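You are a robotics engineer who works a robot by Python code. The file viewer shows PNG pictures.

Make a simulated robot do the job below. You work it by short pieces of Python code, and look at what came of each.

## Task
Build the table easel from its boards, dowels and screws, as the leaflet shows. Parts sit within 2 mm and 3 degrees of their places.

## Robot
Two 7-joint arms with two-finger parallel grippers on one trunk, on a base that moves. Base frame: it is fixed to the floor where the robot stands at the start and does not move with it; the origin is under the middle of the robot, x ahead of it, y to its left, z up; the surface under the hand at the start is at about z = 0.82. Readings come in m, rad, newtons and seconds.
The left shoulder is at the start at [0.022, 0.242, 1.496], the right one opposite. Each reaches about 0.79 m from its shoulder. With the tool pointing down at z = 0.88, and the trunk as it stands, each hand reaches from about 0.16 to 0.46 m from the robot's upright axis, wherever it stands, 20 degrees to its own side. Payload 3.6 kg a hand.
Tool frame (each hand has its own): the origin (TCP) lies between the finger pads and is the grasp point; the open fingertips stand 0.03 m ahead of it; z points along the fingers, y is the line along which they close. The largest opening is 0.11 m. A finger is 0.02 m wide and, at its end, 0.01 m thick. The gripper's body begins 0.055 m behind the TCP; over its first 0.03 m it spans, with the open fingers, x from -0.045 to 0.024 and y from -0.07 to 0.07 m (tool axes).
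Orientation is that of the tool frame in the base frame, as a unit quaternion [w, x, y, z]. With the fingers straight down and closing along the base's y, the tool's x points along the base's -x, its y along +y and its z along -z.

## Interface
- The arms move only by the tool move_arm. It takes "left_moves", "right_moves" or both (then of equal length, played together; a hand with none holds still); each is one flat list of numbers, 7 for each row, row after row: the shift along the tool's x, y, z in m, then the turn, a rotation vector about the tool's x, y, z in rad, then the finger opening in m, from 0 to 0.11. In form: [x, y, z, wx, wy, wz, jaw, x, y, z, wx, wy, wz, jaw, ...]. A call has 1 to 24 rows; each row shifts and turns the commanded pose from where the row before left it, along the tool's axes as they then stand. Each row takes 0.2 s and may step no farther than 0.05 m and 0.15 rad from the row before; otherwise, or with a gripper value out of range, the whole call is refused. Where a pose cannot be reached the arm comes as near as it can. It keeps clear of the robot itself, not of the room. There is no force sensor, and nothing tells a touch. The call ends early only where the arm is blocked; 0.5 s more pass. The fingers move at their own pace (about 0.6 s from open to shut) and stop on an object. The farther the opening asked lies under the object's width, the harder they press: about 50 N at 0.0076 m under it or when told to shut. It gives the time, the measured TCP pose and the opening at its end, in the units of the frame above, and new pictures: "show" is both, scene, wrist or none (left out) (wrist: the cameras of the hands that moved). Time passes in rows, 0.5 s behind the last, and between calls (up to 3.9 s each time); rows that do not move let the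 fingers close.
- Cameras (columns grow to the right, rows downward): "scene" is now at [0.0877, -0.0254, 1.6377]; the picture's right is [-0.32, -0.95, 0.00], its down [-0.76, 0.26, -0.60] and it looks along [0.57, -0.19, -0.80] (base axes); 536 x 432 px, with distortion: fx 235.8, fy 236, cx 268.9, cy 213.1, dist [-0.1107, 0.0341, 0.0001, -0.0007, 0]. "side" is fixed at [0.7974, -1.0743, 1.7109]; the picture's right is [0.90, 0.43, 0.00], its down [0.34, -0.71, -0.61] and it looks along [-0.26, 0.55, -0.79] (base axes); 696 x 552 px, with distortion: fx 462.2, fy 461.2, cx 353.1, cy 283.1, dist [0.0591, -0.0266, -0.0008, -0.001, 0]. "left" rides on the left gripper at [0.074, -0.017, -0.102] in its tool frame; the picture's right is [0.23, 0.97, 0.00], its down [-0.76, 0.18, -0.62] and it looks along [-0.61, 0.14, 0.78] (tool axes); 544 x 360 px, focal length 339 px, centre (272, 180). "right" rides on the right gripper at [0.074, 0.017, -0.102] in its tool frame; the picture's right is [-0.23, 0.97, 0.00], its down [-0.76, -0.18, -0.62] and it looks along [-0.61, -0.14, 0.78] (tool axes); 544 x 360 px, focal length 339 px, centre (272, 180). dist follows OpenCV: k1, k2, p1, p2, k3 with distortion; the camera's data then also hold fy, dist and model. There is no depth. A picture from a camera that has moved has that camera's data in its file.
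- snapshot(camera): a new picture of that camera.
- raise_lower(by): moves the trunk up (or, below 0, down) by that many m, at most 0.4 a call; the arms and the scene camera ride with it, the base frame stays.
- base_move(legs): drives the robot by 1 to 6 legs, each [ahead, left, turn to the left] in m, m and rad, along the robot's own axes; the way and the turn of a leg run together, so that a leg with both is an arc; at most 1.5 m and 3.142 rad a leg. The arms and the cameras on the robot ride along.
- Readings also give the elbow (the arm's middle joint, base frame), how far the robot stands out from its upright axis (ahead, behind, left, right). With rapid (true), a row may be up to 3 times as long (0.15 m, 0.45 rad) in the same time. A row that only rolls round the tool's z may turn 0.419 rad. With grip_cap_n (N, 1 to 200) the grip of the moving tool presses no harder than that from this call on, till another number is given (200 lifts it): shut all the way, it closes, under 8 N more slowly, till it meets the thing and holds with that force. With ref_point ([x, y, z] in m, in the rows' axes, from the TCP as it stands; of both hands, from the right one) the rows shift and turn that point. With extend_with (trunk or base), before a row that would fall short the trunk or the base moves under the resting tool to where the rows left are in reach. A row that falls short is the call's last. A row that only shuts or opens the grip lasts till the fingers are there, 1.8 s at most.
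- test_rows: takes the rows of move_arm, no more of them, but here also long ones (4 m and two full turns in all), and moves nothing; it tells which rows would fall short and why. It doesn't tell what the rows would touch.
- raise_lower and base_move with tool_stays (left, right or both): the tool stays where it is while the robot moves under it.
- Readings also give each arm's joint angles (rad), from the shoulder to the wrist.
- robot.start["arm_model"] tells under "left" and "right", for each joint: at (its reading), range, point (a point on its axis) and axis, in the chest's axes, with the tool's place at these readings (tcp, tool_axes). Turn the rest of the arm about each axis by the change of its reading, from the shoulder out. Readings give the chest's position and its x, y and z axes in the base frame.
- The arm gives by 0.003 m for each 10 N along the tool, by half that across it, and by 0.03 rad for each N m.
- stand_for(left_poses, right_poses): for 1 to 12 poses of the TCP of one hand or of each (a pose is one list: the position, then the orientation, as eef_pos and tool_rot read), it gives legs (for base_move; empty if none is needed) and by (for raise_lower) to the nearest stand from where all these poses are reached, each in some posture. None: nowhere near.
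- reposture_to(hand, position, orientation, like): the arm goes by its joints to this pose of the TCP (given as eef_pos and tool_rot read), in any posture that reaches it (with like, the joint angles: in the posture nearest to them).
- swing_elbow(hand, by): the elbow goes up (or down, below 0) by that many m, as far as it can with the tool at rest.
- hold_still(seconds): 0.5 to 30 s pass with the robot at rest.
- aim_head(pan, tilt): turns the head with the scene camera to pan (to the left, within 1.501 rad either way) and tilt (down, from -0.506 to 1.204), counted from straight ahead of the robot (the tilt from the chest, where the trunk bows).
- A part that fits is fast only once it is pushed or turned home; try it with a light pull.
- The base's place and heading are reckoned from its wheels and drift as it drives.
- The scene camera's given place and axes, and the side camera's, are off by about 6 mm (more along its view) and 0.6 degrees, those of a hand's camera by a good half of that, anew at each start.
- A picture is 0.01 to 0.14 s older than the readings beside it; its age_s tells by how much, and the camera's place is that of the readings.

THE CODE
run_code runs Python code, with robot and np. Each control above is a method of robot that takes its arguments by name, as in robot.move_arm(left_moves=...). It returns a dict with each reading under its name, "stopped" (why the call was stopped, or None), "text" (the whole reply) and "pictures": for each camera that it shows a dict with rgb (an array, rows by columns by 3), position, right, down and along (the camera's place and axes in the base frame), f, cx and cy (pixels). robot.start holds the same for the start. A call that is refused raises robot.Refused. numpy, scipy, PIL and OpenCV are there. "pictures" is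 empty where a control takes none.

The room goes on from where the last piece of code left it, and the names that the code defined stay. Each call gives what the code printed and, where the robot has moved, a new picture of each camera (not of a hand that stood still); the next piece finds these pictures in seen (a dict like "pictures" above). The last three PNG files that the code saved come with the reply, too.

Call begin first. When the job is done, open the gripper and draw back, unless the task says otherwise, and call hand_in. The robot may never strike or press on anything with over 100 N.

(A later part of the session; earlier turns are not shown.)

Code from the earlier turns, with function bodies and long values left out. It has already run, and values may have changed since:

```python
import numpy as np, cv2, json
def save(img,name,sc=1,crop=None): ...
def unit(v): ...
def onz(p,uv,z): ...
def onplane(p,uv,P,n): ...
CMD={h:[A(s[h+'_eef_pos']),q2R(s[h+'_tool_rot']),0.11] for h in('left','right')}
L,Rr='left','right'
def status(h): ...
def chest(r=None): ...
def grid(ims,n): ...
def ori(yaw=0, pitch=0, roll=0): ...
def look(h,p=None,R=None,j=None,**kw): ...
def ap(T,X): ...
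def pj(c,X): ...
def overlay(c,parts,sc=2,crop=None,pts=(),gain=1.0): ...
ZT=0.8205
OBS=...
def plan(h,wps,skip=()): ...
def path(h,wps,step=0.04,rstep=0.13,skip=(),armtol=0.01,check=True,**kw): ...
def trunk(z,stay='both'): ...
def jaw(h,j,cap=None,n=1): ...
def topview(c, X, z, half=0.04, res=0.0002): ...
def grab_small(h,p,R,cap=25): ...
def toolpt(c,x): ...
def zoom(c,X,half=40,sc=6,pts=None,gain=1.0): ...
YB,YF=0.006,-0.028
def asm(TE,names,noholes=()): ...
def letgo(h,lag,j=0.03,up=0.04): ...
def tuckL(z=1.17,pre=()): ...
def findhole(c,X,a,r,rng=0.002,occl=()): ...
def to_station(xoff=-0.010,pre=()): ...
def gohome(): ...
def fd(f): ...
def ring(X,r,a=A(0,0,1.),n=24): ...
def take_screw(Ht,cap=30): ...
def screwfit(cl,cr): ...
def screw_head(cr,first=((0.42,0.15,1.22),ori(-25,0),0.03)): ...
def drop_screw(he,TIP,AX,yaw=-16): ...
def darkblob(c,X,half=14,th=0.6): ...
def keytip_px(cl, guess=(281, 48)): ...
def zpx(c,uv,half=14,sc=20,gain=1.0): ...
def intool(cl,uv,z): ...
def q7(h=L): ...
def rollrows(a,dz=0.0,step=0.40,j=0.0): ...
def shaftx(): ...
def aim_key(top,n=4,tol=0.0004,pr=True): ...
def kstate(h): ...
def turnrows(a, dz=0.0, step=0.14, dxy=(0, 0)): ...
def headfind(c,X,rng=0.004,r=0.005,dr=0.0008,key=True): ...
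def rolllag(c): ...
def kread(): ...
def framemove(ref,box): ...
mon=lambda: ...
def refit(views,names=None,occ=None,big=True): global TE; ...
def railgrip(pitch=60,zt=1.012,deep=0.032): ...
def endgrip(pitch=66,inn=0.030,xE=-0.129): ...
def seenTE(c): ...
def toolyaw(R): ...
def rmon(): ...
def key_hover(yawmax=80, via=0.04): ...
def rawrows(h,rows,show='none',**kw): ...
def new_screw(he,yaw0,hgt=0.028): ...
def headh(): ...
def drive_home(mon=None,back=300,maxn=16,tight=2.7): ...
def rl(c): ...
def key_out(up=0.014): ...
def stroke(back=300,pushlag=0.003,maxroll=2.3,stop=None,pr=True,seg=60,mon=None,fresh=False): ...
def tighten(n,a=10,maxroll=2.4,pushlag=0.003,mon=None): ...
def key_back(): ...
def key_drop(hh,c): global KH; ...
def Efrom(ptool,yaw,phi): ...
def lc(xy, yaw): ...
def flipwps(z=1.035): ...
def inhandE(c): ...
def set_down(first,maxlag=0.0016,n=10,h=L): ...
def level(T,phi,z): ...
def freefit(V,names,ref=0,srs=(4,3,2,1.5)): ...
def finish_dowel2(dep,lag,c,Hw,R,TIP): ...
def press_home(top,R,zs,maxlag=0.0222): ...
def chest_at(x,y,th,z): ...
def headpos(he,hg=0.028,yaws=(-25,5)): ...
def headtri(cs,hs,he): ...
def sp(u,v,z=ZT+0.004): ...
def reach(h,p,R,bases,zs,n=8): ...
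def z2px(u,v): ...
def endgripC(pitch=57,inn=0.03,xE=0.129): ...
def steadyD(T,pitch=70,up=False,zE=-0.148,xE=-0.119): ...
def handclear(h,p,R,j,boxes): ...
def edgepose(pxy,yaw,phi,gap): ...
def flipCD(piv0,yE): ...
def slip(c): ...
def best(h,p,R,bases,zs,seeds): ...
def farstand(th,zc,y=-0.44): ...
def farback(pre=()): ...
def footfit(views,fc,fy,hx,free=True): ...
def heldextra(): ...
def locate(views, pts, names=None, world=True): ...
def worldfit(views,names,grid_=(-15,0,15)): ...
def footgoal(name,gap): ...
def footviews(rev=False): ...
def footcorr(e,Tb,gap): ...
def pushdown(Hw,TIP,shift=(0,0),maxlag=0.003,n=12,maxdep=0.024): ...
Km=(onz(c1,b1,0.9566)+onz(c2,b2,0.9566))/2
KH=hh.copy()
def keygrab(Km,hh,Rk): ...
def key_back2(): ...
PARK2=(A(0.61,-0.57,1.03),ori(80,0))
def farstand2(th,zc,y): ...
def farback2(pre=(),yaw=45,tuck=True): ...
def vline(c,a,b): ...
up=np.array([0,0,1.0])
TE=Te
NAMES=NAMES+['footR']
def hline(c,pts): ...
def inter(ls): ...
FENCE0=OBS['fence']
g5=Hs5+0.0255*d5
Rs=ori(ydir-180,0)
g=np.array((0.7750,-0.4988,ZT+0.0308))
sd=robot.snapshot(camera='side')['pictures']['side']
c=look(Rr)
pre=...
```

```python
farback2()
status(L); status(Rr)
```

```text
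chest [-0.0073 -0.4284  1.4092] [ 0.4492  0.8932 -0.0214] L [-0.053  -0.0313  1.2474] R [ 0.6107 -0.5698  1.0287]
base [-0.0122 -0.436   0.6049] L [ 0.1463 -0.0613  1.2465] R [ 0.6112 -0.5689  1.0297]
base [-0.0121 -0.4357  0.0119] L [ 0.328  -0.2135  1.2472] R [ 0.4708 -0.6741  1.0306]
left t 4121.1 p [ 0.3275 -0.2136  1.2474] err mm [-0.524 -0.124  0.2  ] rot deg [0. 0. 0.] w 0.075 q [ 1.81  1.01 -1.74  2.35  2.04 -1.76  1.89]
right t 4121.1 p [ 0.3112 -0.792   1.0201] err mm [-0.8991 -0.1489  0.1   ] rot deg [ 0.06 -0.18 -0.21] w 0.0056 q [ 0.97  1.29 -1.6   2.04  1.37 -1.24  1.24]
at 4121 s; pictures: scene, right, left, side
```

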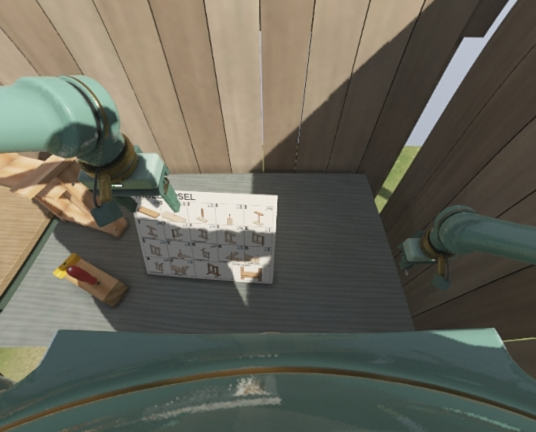

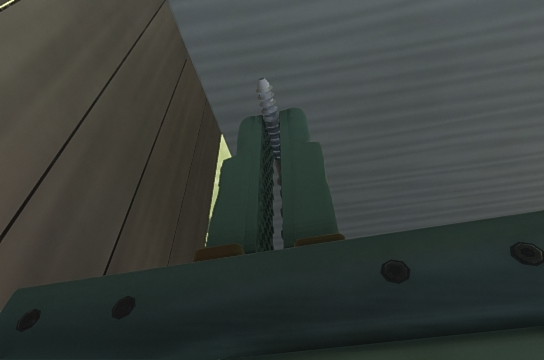

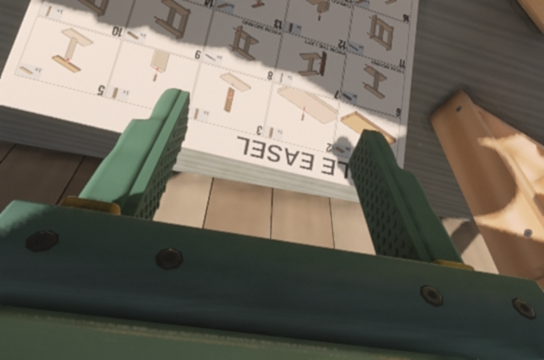

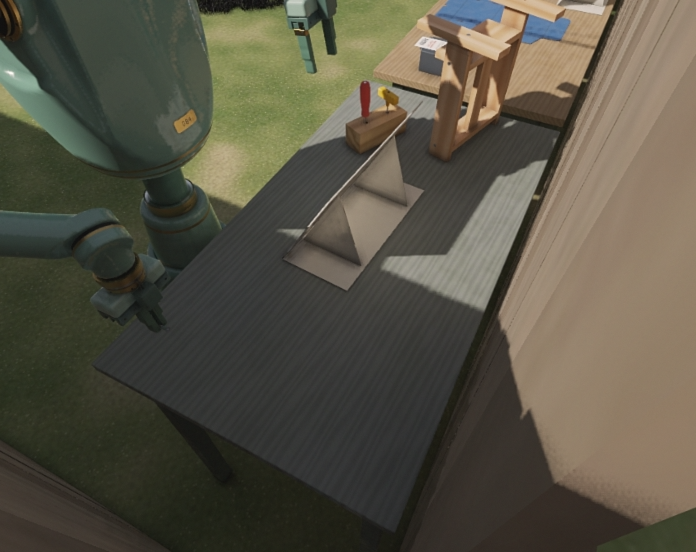

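```python
tuckL(z=1.27)
gohome()
cr=to_station()
Ht=screw_head(cr,first=((0.36,0.13,1.26),ori(-25,0),0.03))
print(Ht)
```

```text
base [-0.0026  0.0662 -0.1681] L [0.3696 0.2314 1.2698] R [ 0.2548 -0.338   1.0203]
head - expected mm [-0.8 -0.6 -1.1] [0.0003, 0.0003]
[0.3484 0.0187 1.1549]
at 4135 s; pictures: scene, right, left, side, a.png
```

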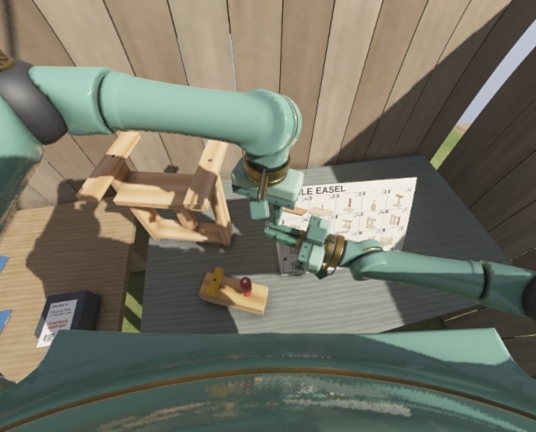

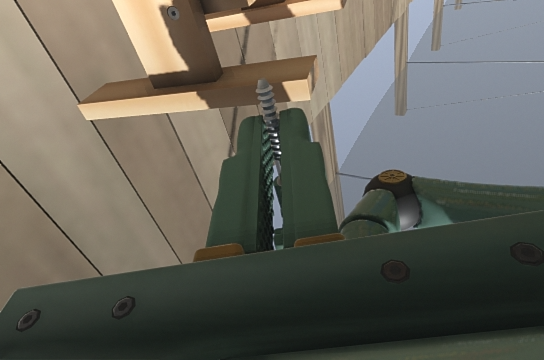

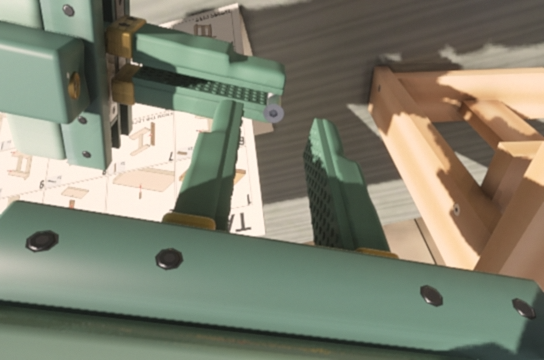

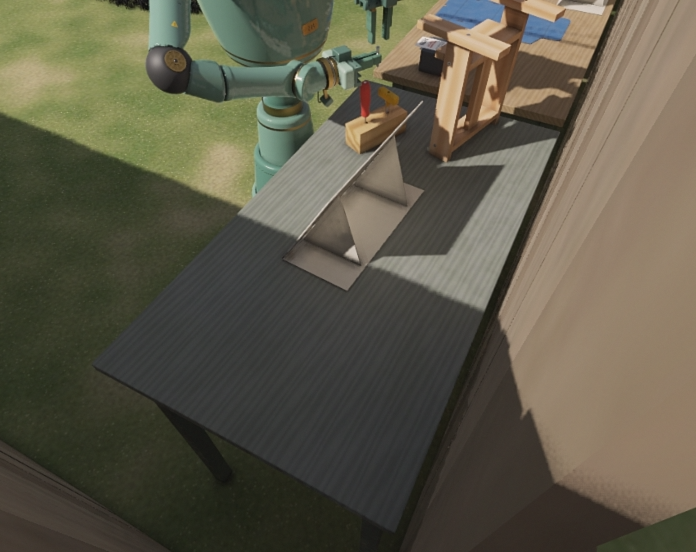

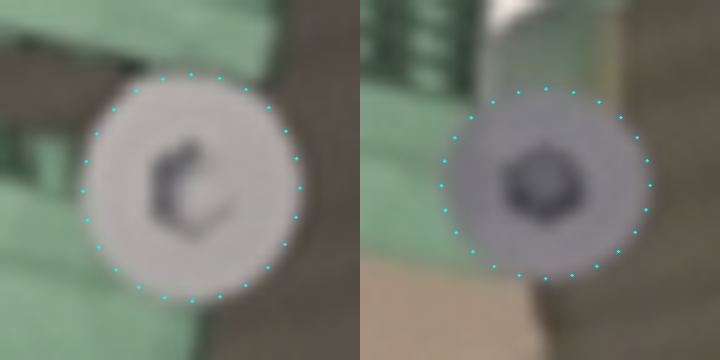

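```python
cl,cr=take_screw(Ht)
TIP,AX=screwfit(cl,cr); print(TIP,AX)
```

```text
head in tool [-0.4 -0.2 17.9]
left width 0.0087
  off 0.20 r 3.0 q 0.72 [-0.25 -0.97  0.  ]
  off -0.60 r 3.4 q 0.76 [-0.25 -0.97 -0.  ]
  off -2.30 r 2.7 q 0.67 [-1.   -0.09  0.  ]
  off 1.10 r 3.0 q 0.73 [-1.   -0.09 -0.  ]
tip [-0.63  1.21 68.2 ] axis deg [-3.2  1. ]
[-0.0006  0.0012  0.0682] [-0.0553  0.0174  0.9983]
at 4143 s; pictures: scene, right, left, side, h.png
```

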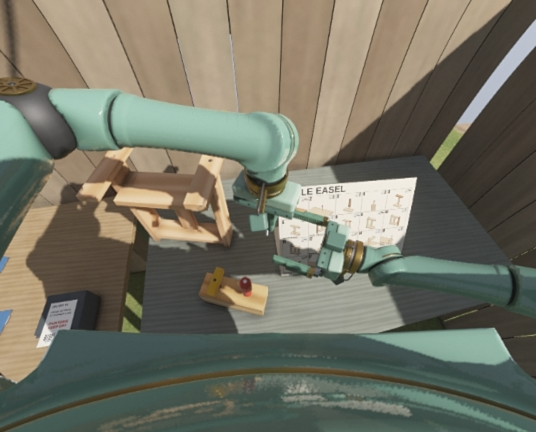

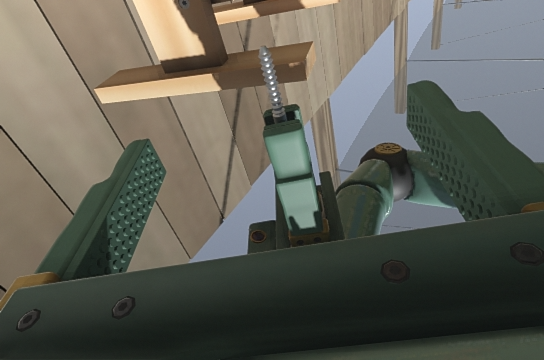

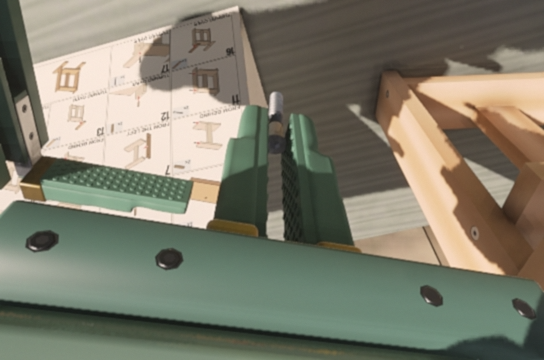

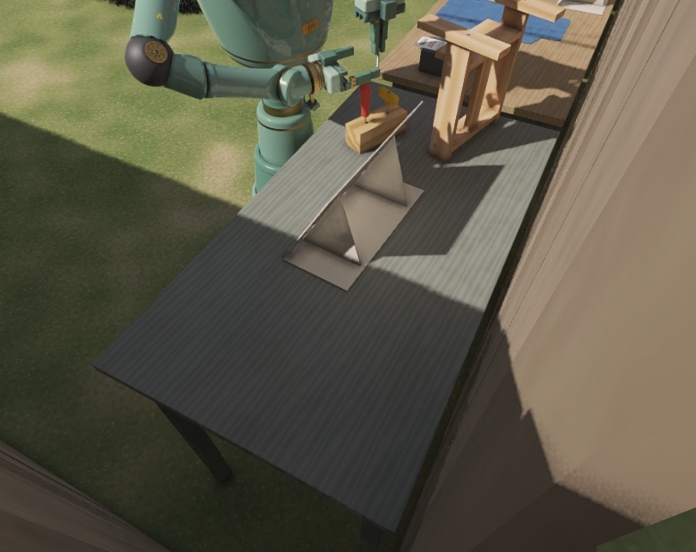

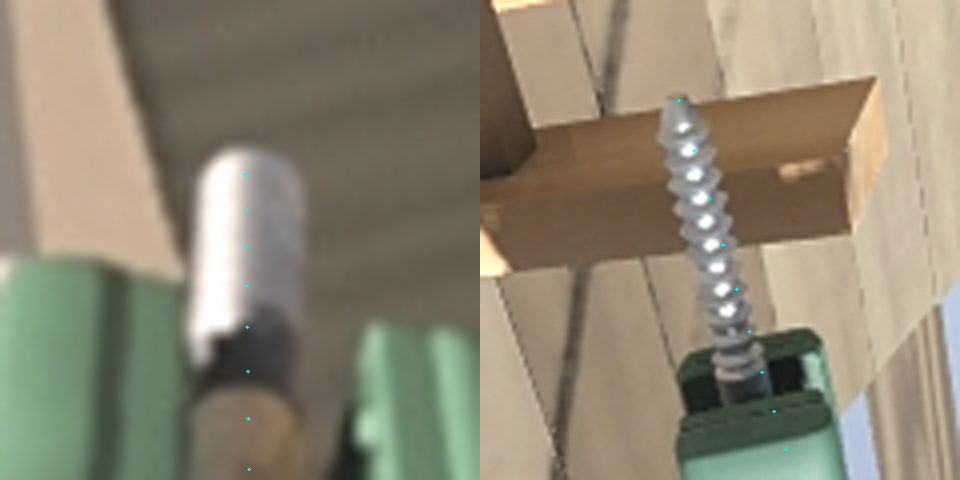

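```python
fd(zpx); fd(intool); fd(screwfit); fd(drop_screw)
save(zpx(cr,(271,80),half=44,sc=10),'a.png')
save(zpx(cl,(276,108),half=24,sc=16),'b.png')
```

```text
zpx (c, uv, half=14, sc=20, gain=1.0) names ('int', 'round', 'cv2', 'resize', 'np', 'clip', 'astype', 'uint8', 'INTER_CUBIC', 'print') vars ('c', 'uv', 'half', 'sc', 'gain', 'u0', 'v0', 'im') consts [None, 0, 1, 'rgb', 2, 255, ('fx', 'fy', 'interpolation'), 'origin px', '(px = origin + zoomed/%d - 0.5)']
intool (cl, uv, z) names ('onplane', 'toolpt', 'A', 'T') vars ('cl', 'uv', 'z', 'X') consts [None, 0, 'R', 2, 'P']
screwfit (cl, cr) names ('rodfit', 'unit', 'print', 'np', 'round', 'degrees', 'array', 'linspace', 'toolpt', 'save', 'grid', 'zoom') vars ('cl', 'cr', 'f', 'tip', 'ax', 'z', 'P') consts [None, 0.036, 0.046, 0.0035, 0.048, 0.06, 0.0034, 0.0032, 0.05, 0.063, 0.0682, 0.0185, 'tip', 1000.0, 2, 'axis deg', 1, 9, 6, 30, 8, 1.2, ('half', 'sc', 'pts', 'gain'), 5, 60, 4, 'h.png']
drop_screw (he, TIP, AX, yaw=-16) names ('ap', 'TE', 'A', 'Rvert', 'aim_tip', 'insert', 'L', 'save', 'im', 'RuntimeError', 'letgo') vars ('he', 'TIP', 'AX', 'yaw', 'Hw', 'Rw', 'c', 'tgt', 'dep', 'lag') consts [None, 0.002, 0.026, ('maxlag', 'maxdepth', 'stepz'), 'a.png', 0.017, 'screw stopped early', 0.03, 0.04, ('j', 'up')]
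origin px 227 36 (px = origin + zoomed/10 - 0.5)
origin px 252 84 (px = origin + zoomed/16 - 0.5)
at 4143 s; pictures: a.png, b.png
```

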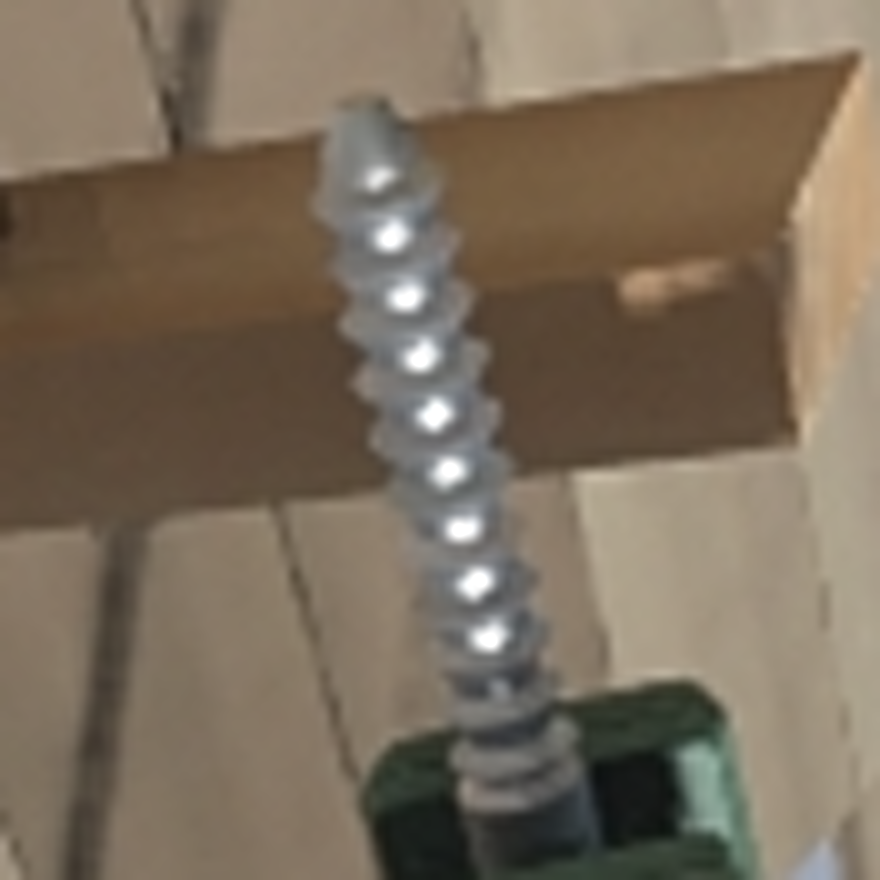

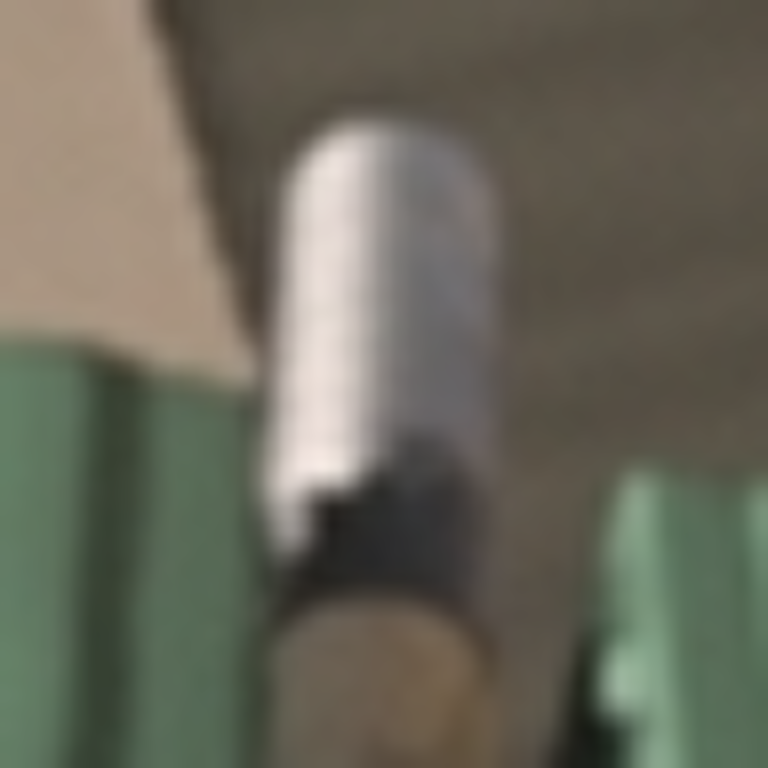

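```python
def plane_of(c,uvs):
    o=c['position']; D=np.array([unit(onplane(c,uv,o+c['along'],c['along'])-o) for uv in uvs])
    n=np.linalg.svd(D)[2][-1]
    return o,n
zp=lambda o,sc,pts:[(o[0]+u/sc-0.5,o[1]+v/sc-0.5) for u,v in pts]
o1,n1=plane_of(cr,zp((227,36),10,[(360,105),(377,195),(405,310),(420,368),(451,482),(515,748),(530,820)]))
o2,n2=plane_of(cl,zp((252,84),16,[(390,220),(385,400),(378,560)]))
def axpt(z):
    Rl=cl['R']; Pl=cl['P']
    Am=np.array([n1@Rl,n2@Rl,[0,0,1]]); b=np.array([n1@(o1-Pl),n2@(o2-Pl),z])
    return np.linalg.solve(Am,b)
for z in (0.018,0.03,0.045,0.0682): print(np.round(axpt(z)*1000,2), np.round(pj(cr,toolpt(cl,axpt(z))),1), np.round(pj(cl,toolpt(cl,axpt(z))),1))
```

```text
[-1.38  0.5  18.  ] [[284.  135.7]] [[274.2 145.6]]
[-1.31  0.8  30.  ] [[279.5 116.9]] [[274.7 131.2]]
[-1.23  1.17 45.  ] [[273.3  91.4]] [[275.3 115.6]]
[-1.1   1.75 68.2 ] [[262.3  46.5]] [[276.   95.4]]
at 4143 s; pictures: none, as the robot has not moved
```

```python
TIP=axpt(0.0682); AX=unit(axpt(0.0682)-axpt(0.018))
p,R=CMD[L][:2]
path(L,[(p+0.06*up,R)],step=0.02,quiet=True)
path(Rr,[(np.array((0.32,-0.12,1.13)),ori(58,50))],quiet=True)
trunk(1.47)
heS2=np.array((0.131,YB,-0.2012))
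Hw=ap(TE,heS2); print(Hw)
vs=[((0.40,0.16,1.31),ori(-10,0)),((0.46,0.28,1.31),ori(-16,-5)),((0.52,0.40,1.30),ori(-40,-5))]
plan(L,[(np.array(p),R) for p,R in vs]+[(Hw+np.array((0,0,0.085)),ori(-16,0))])
```

```text
chest [0.0005 0.0693 1.4686] [ 0.9861 -0.1661 -0.0098] L [0.347  0.019  1.2326] R [ 0.3176 -0.1198  1.1293]
[0.617  0.3676 1.1806]
hand {} arm {} q [ 1.57  0.73 -1.6   0.95  2.18 -1.86  0.69] True | every row is in reach
at 4147 s; pictures: scene, right, left, side
```

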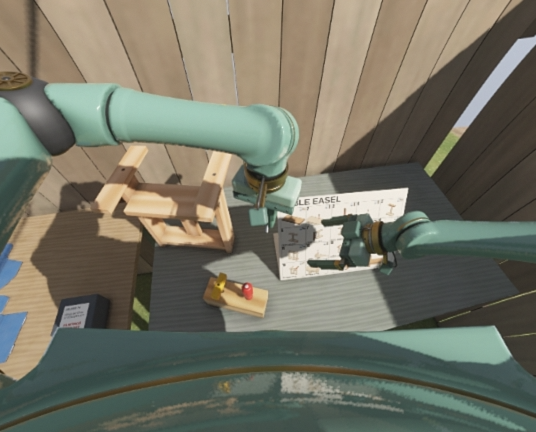

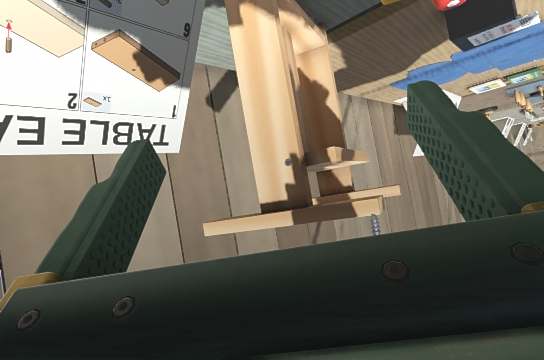

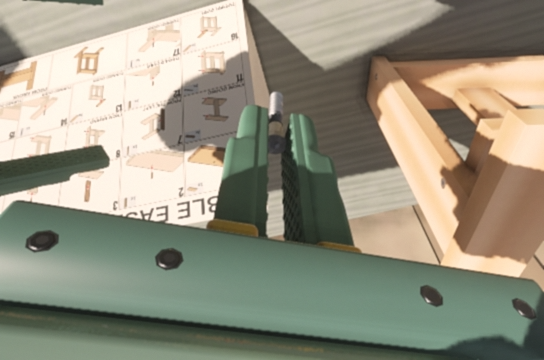

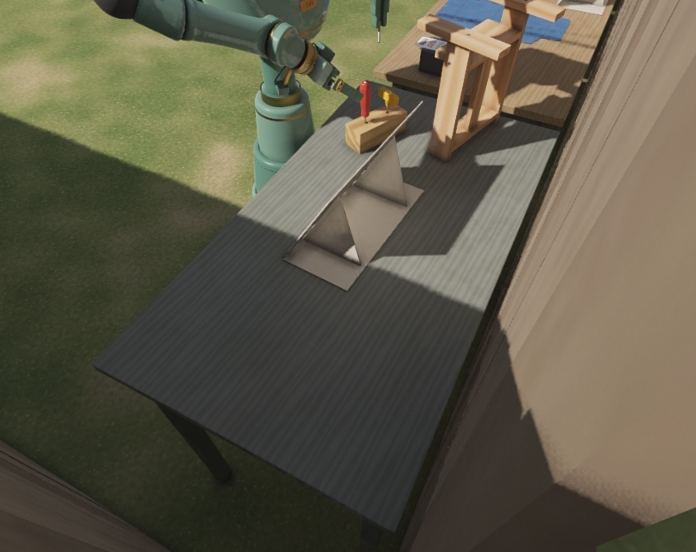

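```python
p,R=CMD[L][:2]
path(L,[(np.array((0.35,0.04,1.30)),R)],quiet=True)
V=[look(L,np.array(p),R) for p,R in vs]+[look(Rr)]
TE_old=TE.copy()
worldfit(V,NAMES); refit(V,NAMES,big=False)
print(TE[:3,3]-TE_old[:3,3], ap(TE,heS2))
save(grid([overlay(c,asm(TE,NAMES),sc=1) for c in V],2),'a.png',1)
```

```text
[(1418, [-11.9, 13.2, 24.1]), (1416, [-11.9, 13.2, 24.1]), (1416, [-11.9, 13.2, 24.1]), (1414, [-12.0, 13.1, 24.5]), (844, [-16.6, -4.2, 26.1])]
fit n 2171 med px 0.21 in 0.84 x [-0.28  0.6   0.06  0.73  0.51  0.46] sd [0.32 0.32 0.24 0.78 0.72 0.77]
[-0.0003  0.0006  0.0001] [0.6168 0.3681 1.1807]
at 4155 s; pictures: scene, left, side, a.png
```

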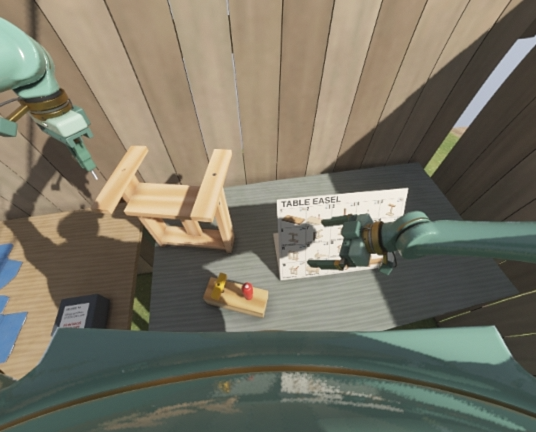

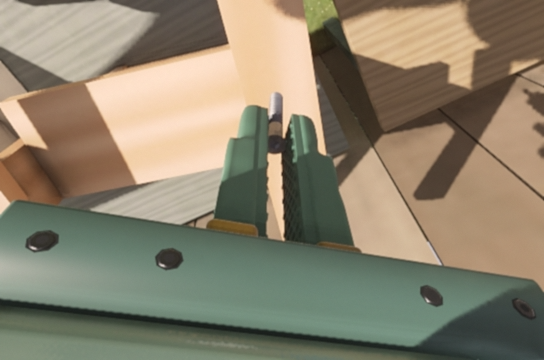

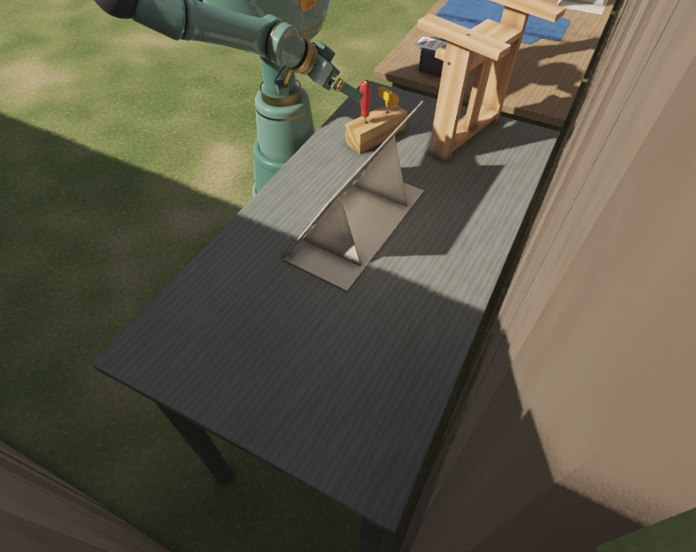

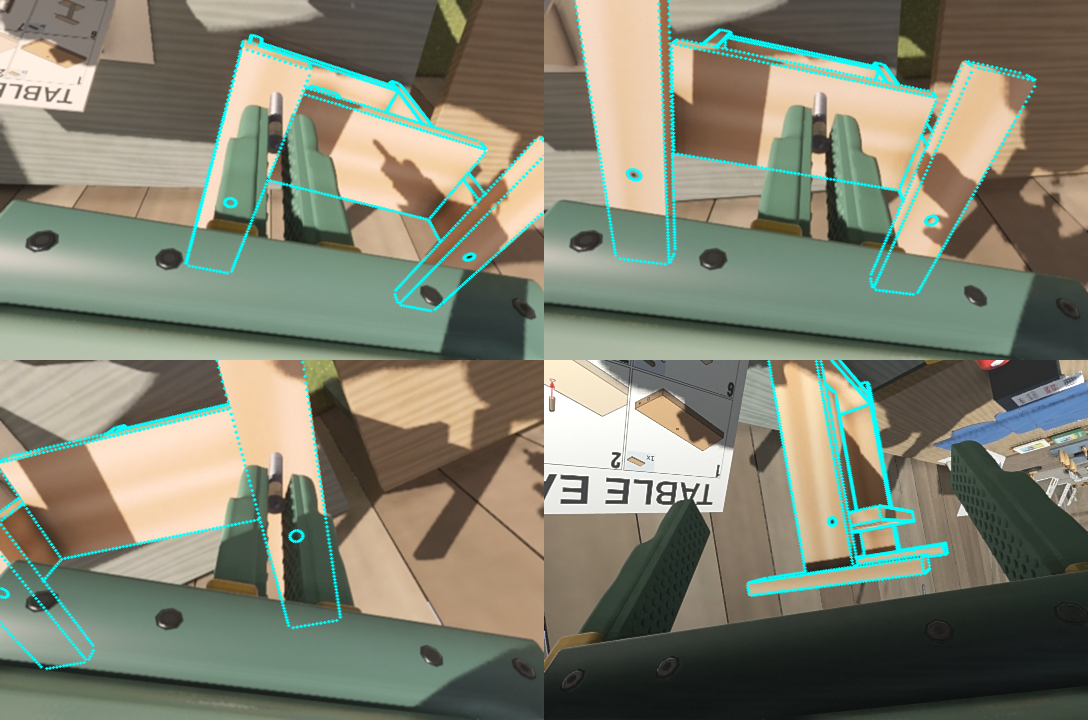

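```python
Hw=ap(TE,heS2)
path(L,[(Hw+np.array((-0.01,0,0.10)),ori(-16,0))],quiet=True)
try:
    r=drop_screw(heS2,TIP,AX,-16); print(r)
except RuntimeError as ex: print('ERR',ex)
```

```text
circle-model [0.5 0.5] hole-tip [0.09 0.7 ]
circle-model [0.1 0.1] hole-tip [-0.56 -0.07]
circle-model [0.8 0.9] hole-tip [0.31 0.34]
(depth, lag) mm [(-0.1, 0.7), (3.1, -0.6), (4.1, 0.4), (6.1, 0.4), (6.3, 2.2)] side [-0.3 -1. ]
ERR screw stopped early
at 4167 s; pictures: scene, left, side, a.png
```

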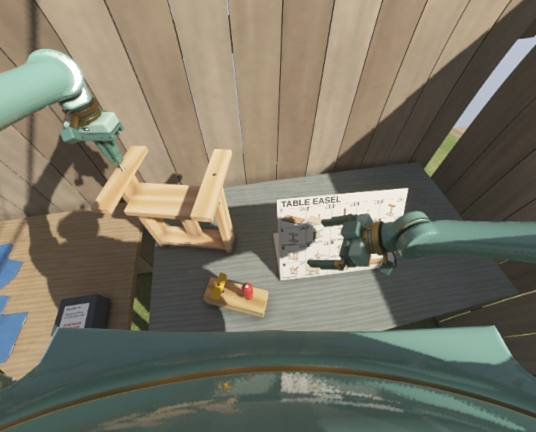

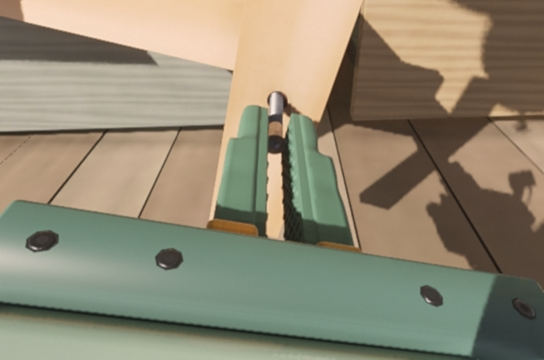

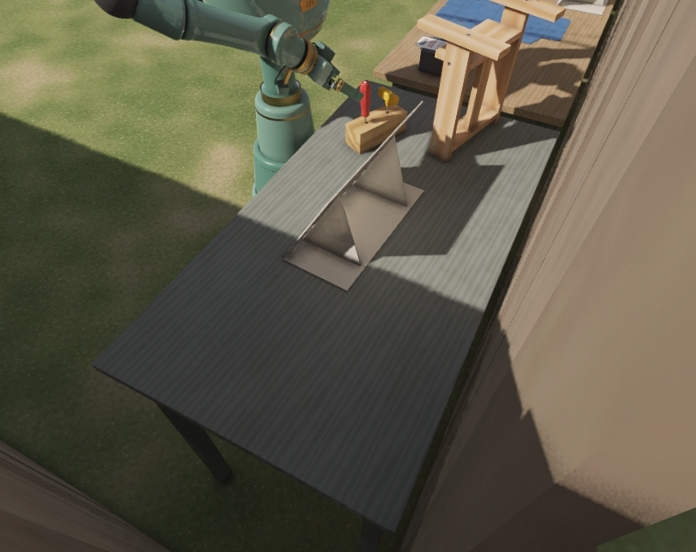

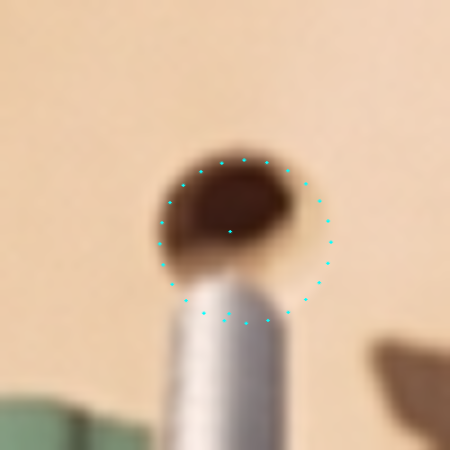

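```python
c=look(L)
print(c['P'], toolpt(c,TIP), Hw)
save(zoom(c,Hw,half=24,sc=16,pts=ring(Hw,0.0054)),'a.png')
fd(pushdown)
```

```text
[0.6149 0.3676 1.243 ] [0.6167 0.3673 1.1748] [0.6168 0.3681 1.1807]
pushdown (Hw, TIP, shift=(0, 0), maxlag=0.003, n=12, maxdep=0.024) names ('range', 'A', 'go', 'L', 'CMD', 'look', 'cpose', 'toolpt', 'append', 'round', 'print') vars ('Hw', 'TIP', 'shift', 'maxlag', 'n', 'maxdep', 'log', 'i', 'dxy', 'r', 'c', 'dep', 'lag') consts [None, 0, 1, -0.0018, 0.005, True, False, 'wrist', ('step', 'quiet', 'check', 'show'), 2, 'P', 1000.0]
at 4168 s; pictures: scene, side, a.png
```

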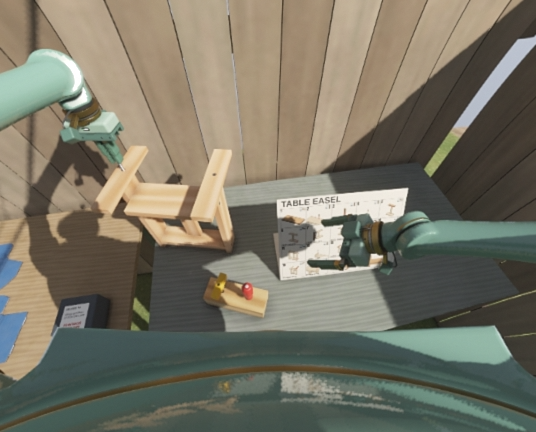

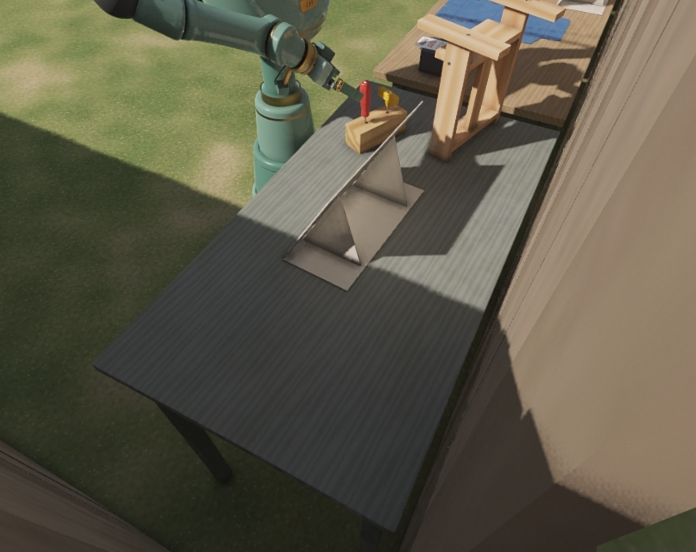

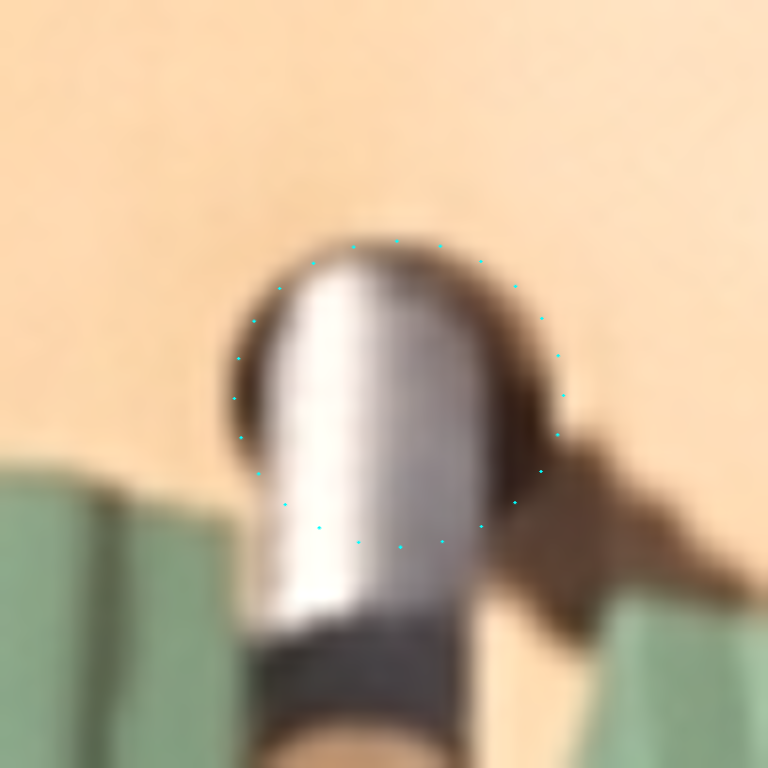

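```python
r=pushdown(Hw,TIP,(0.0002,0.0007))
print(type(r), r if not isinstance(r,tuple) else [x for x in r if not isinstance(x,dict)])
```

```text
[(np.float64(9.6), np.float64(0.1)), (np.float64(11.9), np.float64(-0.3)), (np.float64(13.1), np.float64(0.3)), (np.float64(14.9), np.float64(0.3)), (np.float64(16.8), np.float64(0.2)), (np.float64(18.9), np.float64(-0.1)), (np.float64(19.8), np.float64(0.8)), (np.float64(22.0), np.float64(0.4)), (np.float64(21.8), np.float64(2.4)), (np.float64(21.1), np.float64(4.8))]
<class 'tuple'> [np.float64(0.02112752985956079), np.float64(0.004844969776268027)]
at 4178 s; pictures: scene, left, side
```

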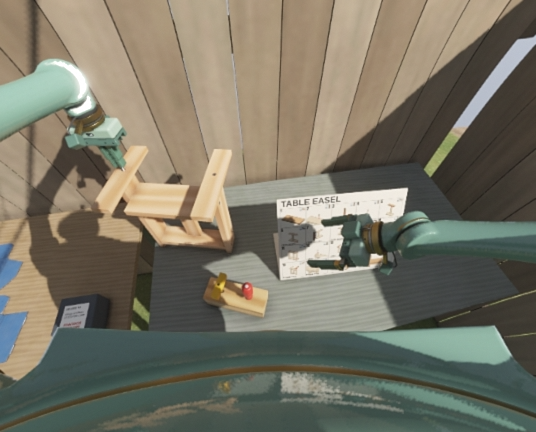

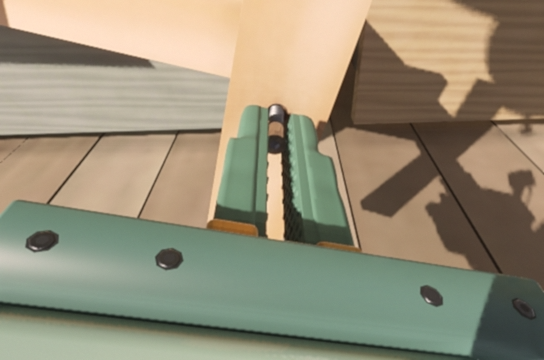

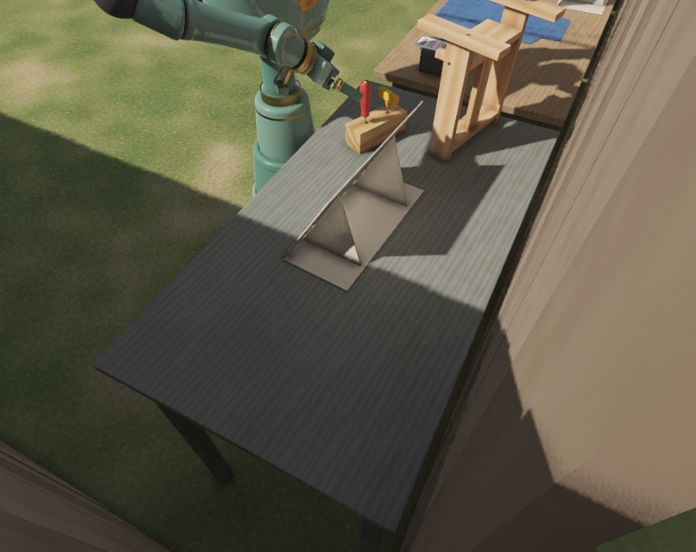

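```python
letgo(L,0.0045,j=0.03,up=0.04)
cs,hs=headpos(heS2)
r=headtri(cs,hs,heS2); print(r)
```

```text
head - hole mm [-0.6 -1.  28.3] ([0.0001, 0.0001],)
[0.6162 0.3671 1.209 ]
at 4183 s; pictures: scene, left, side, a.png
```

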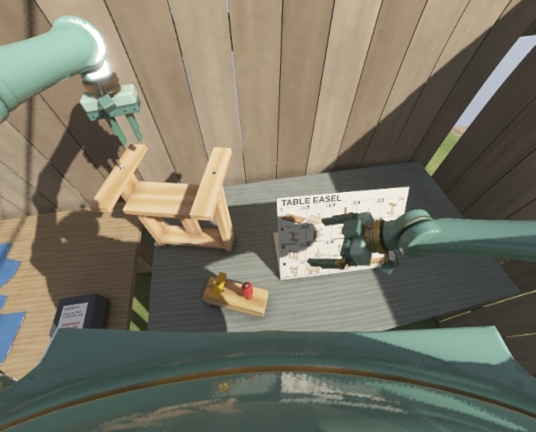

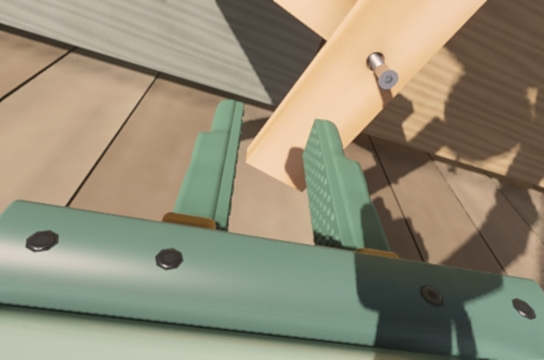

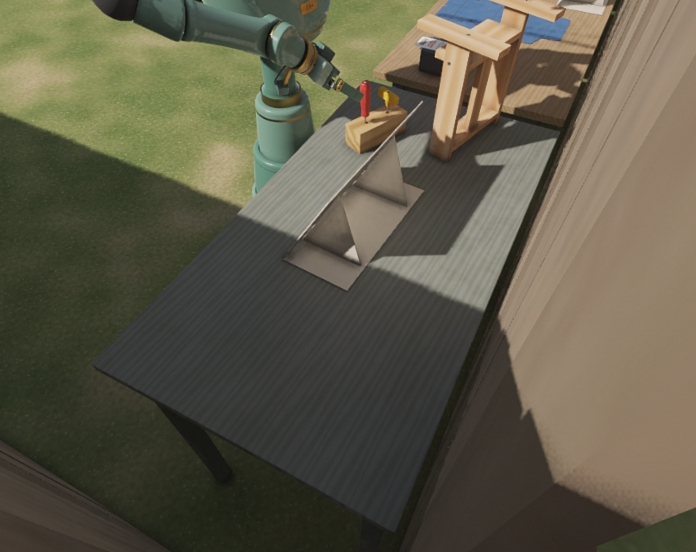

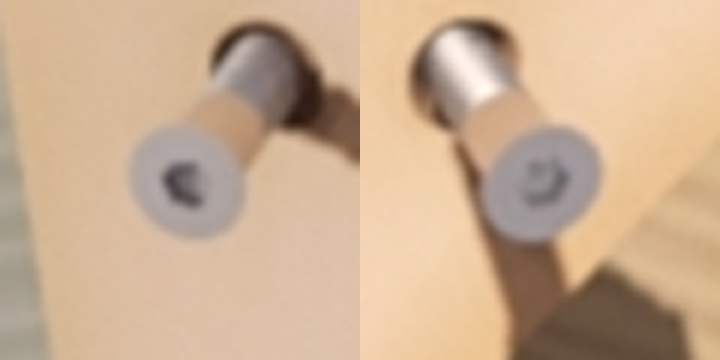

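```python
HEAD2=r
Rk=ori(-116.6,0)
print(toolyaw(CMD[L][1]), CMD[L][0])
wk2=[(np.array((0.54,0.33,1.31)),ori(-10,0))]+[(np.array(p),R) for p,R in [((0.42,0.17,1.30),ori(-50,0)),((0.31,0.19,1.25),Rk),((0.30,0.185,1.12),Rk),((0.315,0.175,1.04),Rk)]]
p,R=CMD[L][:2]
path(L,[(np.array((p[0],p[1],1.30)),R)],quiet=True)
jaw(L,0.11)
plan(L,wk2)
print(Km,KH); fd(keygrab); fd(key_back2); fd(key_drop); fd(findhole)
```

```text
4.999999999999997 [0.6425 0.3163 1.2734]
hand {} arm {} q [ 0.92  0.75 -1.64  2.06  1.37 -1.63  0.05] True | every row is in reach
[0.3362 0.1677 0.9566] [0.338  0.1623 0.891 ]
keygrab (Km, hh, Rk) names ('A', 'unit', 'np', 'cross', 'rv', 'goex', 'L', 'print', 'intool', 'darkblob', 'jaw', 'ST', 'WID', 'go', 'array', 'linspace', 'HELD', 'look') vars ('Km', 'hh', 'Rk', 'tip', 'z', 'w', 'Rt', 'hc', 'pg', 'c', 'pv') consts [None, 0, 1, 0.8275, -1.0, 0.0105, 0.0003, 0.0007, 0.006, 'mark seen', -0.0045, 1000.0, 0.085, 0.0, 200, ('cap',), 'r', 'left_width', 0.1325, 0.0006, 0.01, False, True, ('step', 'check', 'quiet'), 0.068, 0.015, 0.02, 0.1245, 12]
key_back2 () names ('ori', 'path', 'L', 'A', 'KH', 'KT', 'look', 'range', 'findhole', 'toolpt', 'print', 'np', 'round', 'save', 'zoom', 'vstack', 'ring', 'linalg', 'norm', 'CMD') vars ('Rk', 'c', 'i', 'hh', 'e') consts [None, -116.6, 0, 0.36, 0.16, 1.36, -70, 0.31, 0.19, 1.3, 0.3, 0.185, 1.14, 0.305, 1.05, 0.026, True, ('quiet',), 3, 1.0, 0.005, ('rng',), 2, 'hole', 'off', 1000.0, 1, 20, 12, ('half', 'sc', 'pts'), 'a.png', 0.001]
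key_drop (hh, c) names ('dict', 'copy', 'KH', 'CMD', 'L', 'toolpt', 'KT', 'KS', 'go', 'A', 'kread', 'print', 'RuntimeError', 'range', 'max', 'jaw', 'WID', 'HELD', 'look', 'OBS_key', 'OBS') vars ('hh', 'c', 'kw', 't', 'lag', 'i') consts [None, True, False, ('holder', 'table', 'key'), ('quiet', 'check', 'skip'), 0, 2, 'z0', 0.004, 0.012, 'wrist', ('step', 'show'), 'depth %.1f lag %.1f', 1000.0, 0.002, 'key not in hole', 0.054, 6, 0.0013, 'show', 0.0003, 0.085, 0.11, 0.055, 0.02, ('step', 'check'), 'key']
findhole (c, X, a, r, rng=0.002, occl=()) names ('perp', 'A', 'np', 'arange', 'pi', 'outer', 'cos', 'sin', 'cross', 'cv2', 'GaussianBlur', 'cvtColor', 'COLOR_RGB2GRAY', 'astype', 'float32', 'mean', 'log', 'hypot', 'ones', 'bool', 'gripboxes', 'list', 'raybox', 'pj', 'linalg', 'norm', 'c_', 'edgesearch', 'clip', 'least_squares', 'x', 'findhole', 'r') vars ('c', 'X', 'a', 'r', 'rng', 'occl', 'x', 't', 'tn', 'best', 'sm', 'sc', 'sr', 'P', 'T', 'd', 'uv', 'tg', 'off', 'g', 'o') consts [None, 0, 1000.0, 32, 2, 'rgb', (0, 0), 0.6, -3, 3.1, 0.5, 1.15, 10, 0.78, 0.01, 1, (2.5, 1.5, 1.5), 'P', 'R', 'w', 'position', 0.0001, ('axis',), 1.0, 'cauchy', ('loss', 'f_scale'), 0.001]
at 4185 s; pictures: scene, left, side
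```

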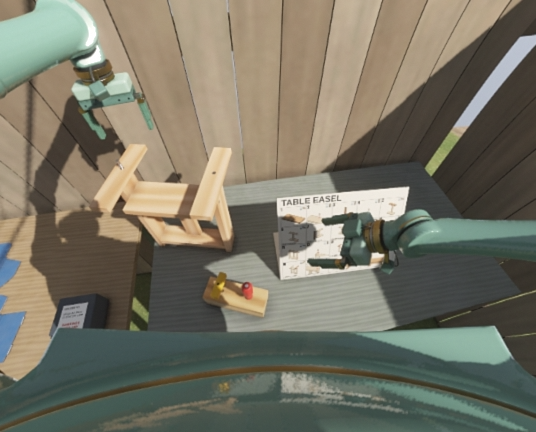

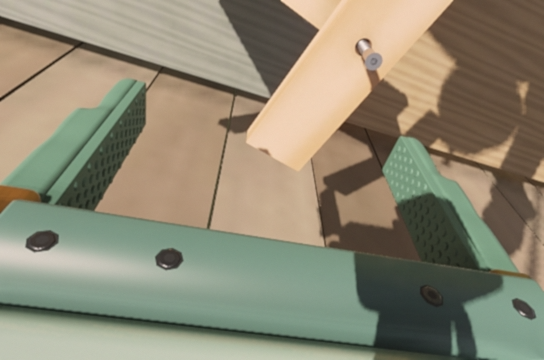

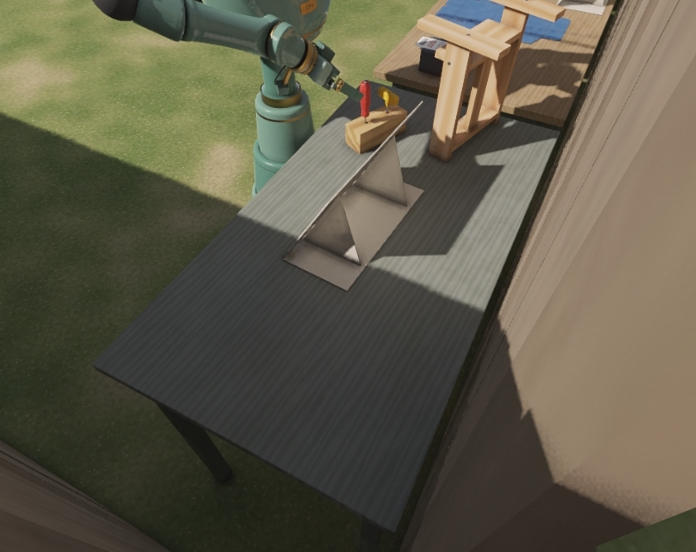

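```python
path(L,wk2)
c=look(L)
Km0=np.array((KH[0],KH[1],0.9566))
uv=darkblob(c,Km0); Km=onz(c,uv,0.9566); print(uv,Km)
save(zoom(c,Km,half=70,sc=6,pts=np.vstack([Km,KH])),'a.png')
```

```text
left t 4191.5 p [0.3167 0.1746 1.0384] err mm [ 1.7339 -0.3768 -1.6   ] rot deg [ 0.1   0.05 -0.1 ] w 0.11 q [ 0.92  0.73 -1.68  2.02  1.34 -1.58  0.03]
[323.9537  98.7687] [0.3428 0.158  0.9566]
at 4192 s; pictures: scene, left, side, a.png
```

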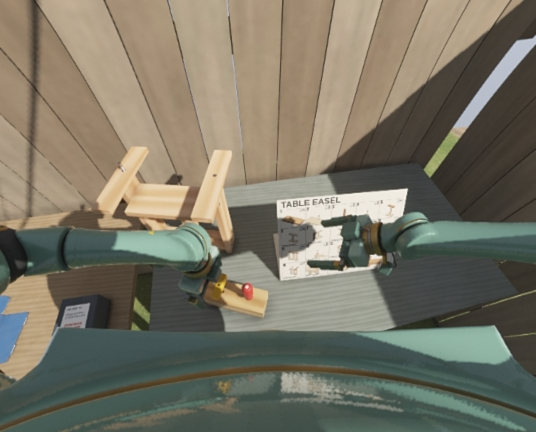

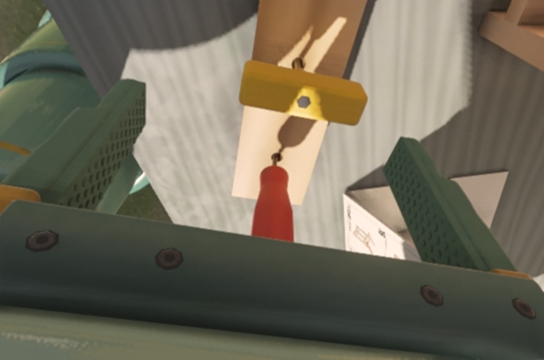

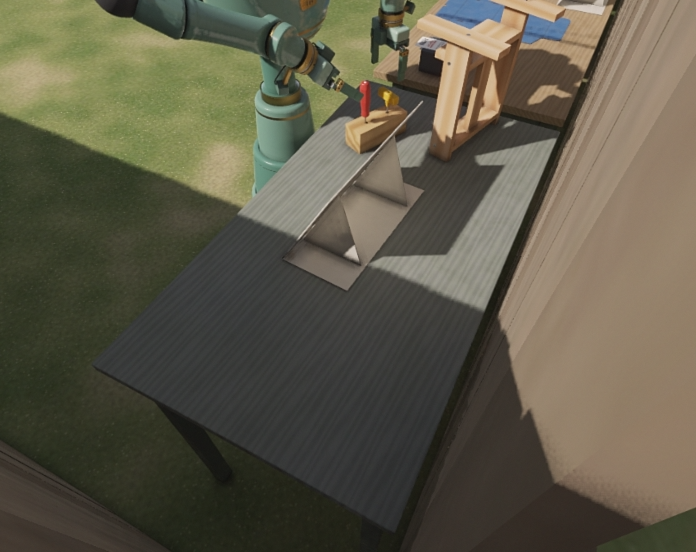

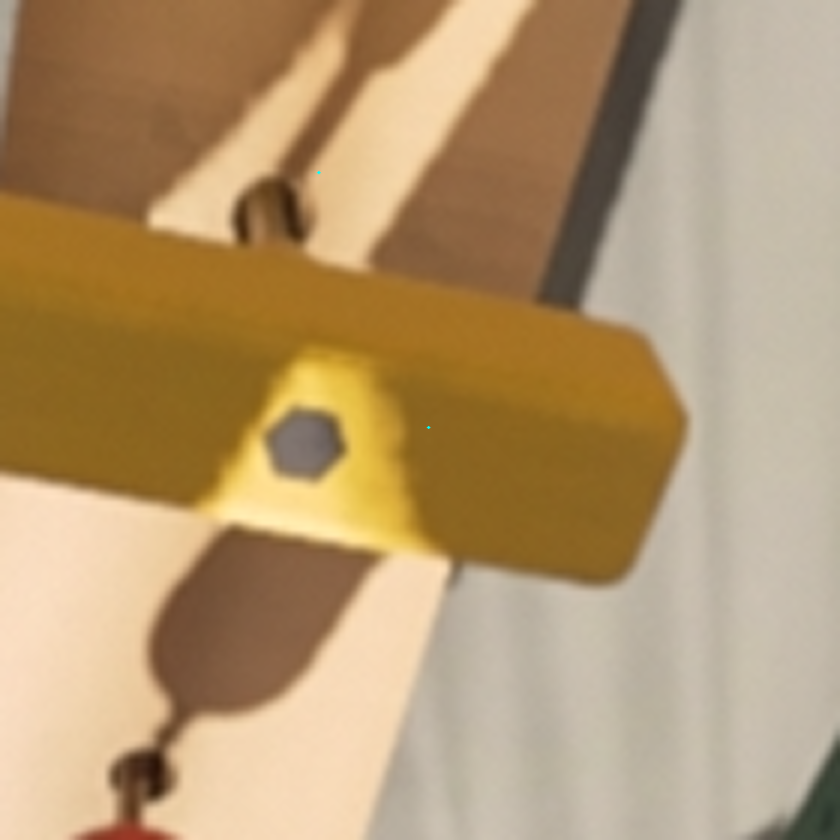

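```python
Km=onz(c,(303.45,101.3),0.9566); hh0=onz(c,(297.95,63.3),0.891); print(Km,hh0)
OBS_key=OBS.pop('key')
path(L,[(np.array((Km[0],Km[1],1.00))-0.008*Rk[:,0],Rk)],step=0.02)
c=look(L)
hh=findhole(c,hh0,np.array((0,0,1.0)),0.005,rng=0.002); print(hh)
save(zoom(c,Km,half=70,sc=6,pts=np.vstack([Km,ring(hh[0] if isinstance(hh,tuple) else hh,0.005)])),'a.png')
```

```text
[0.3309 0.1593 0.9566] [0.3316 0.1586 0.891 ]
left t 4193.0 p [0.3277 0.1494 0.9979] err mm [ 0.3969 -2.7856 -2.1   ] rot deg [ 0.1   0.05 -0.1 ] w 0.11 q [ 0.87  0.62 -1.68  1.83  1.29 -1.5  -0.04]
[0.3309 0.1575 0.891 ]
at 4194 s; pictures: scene, left, side, a.png
```

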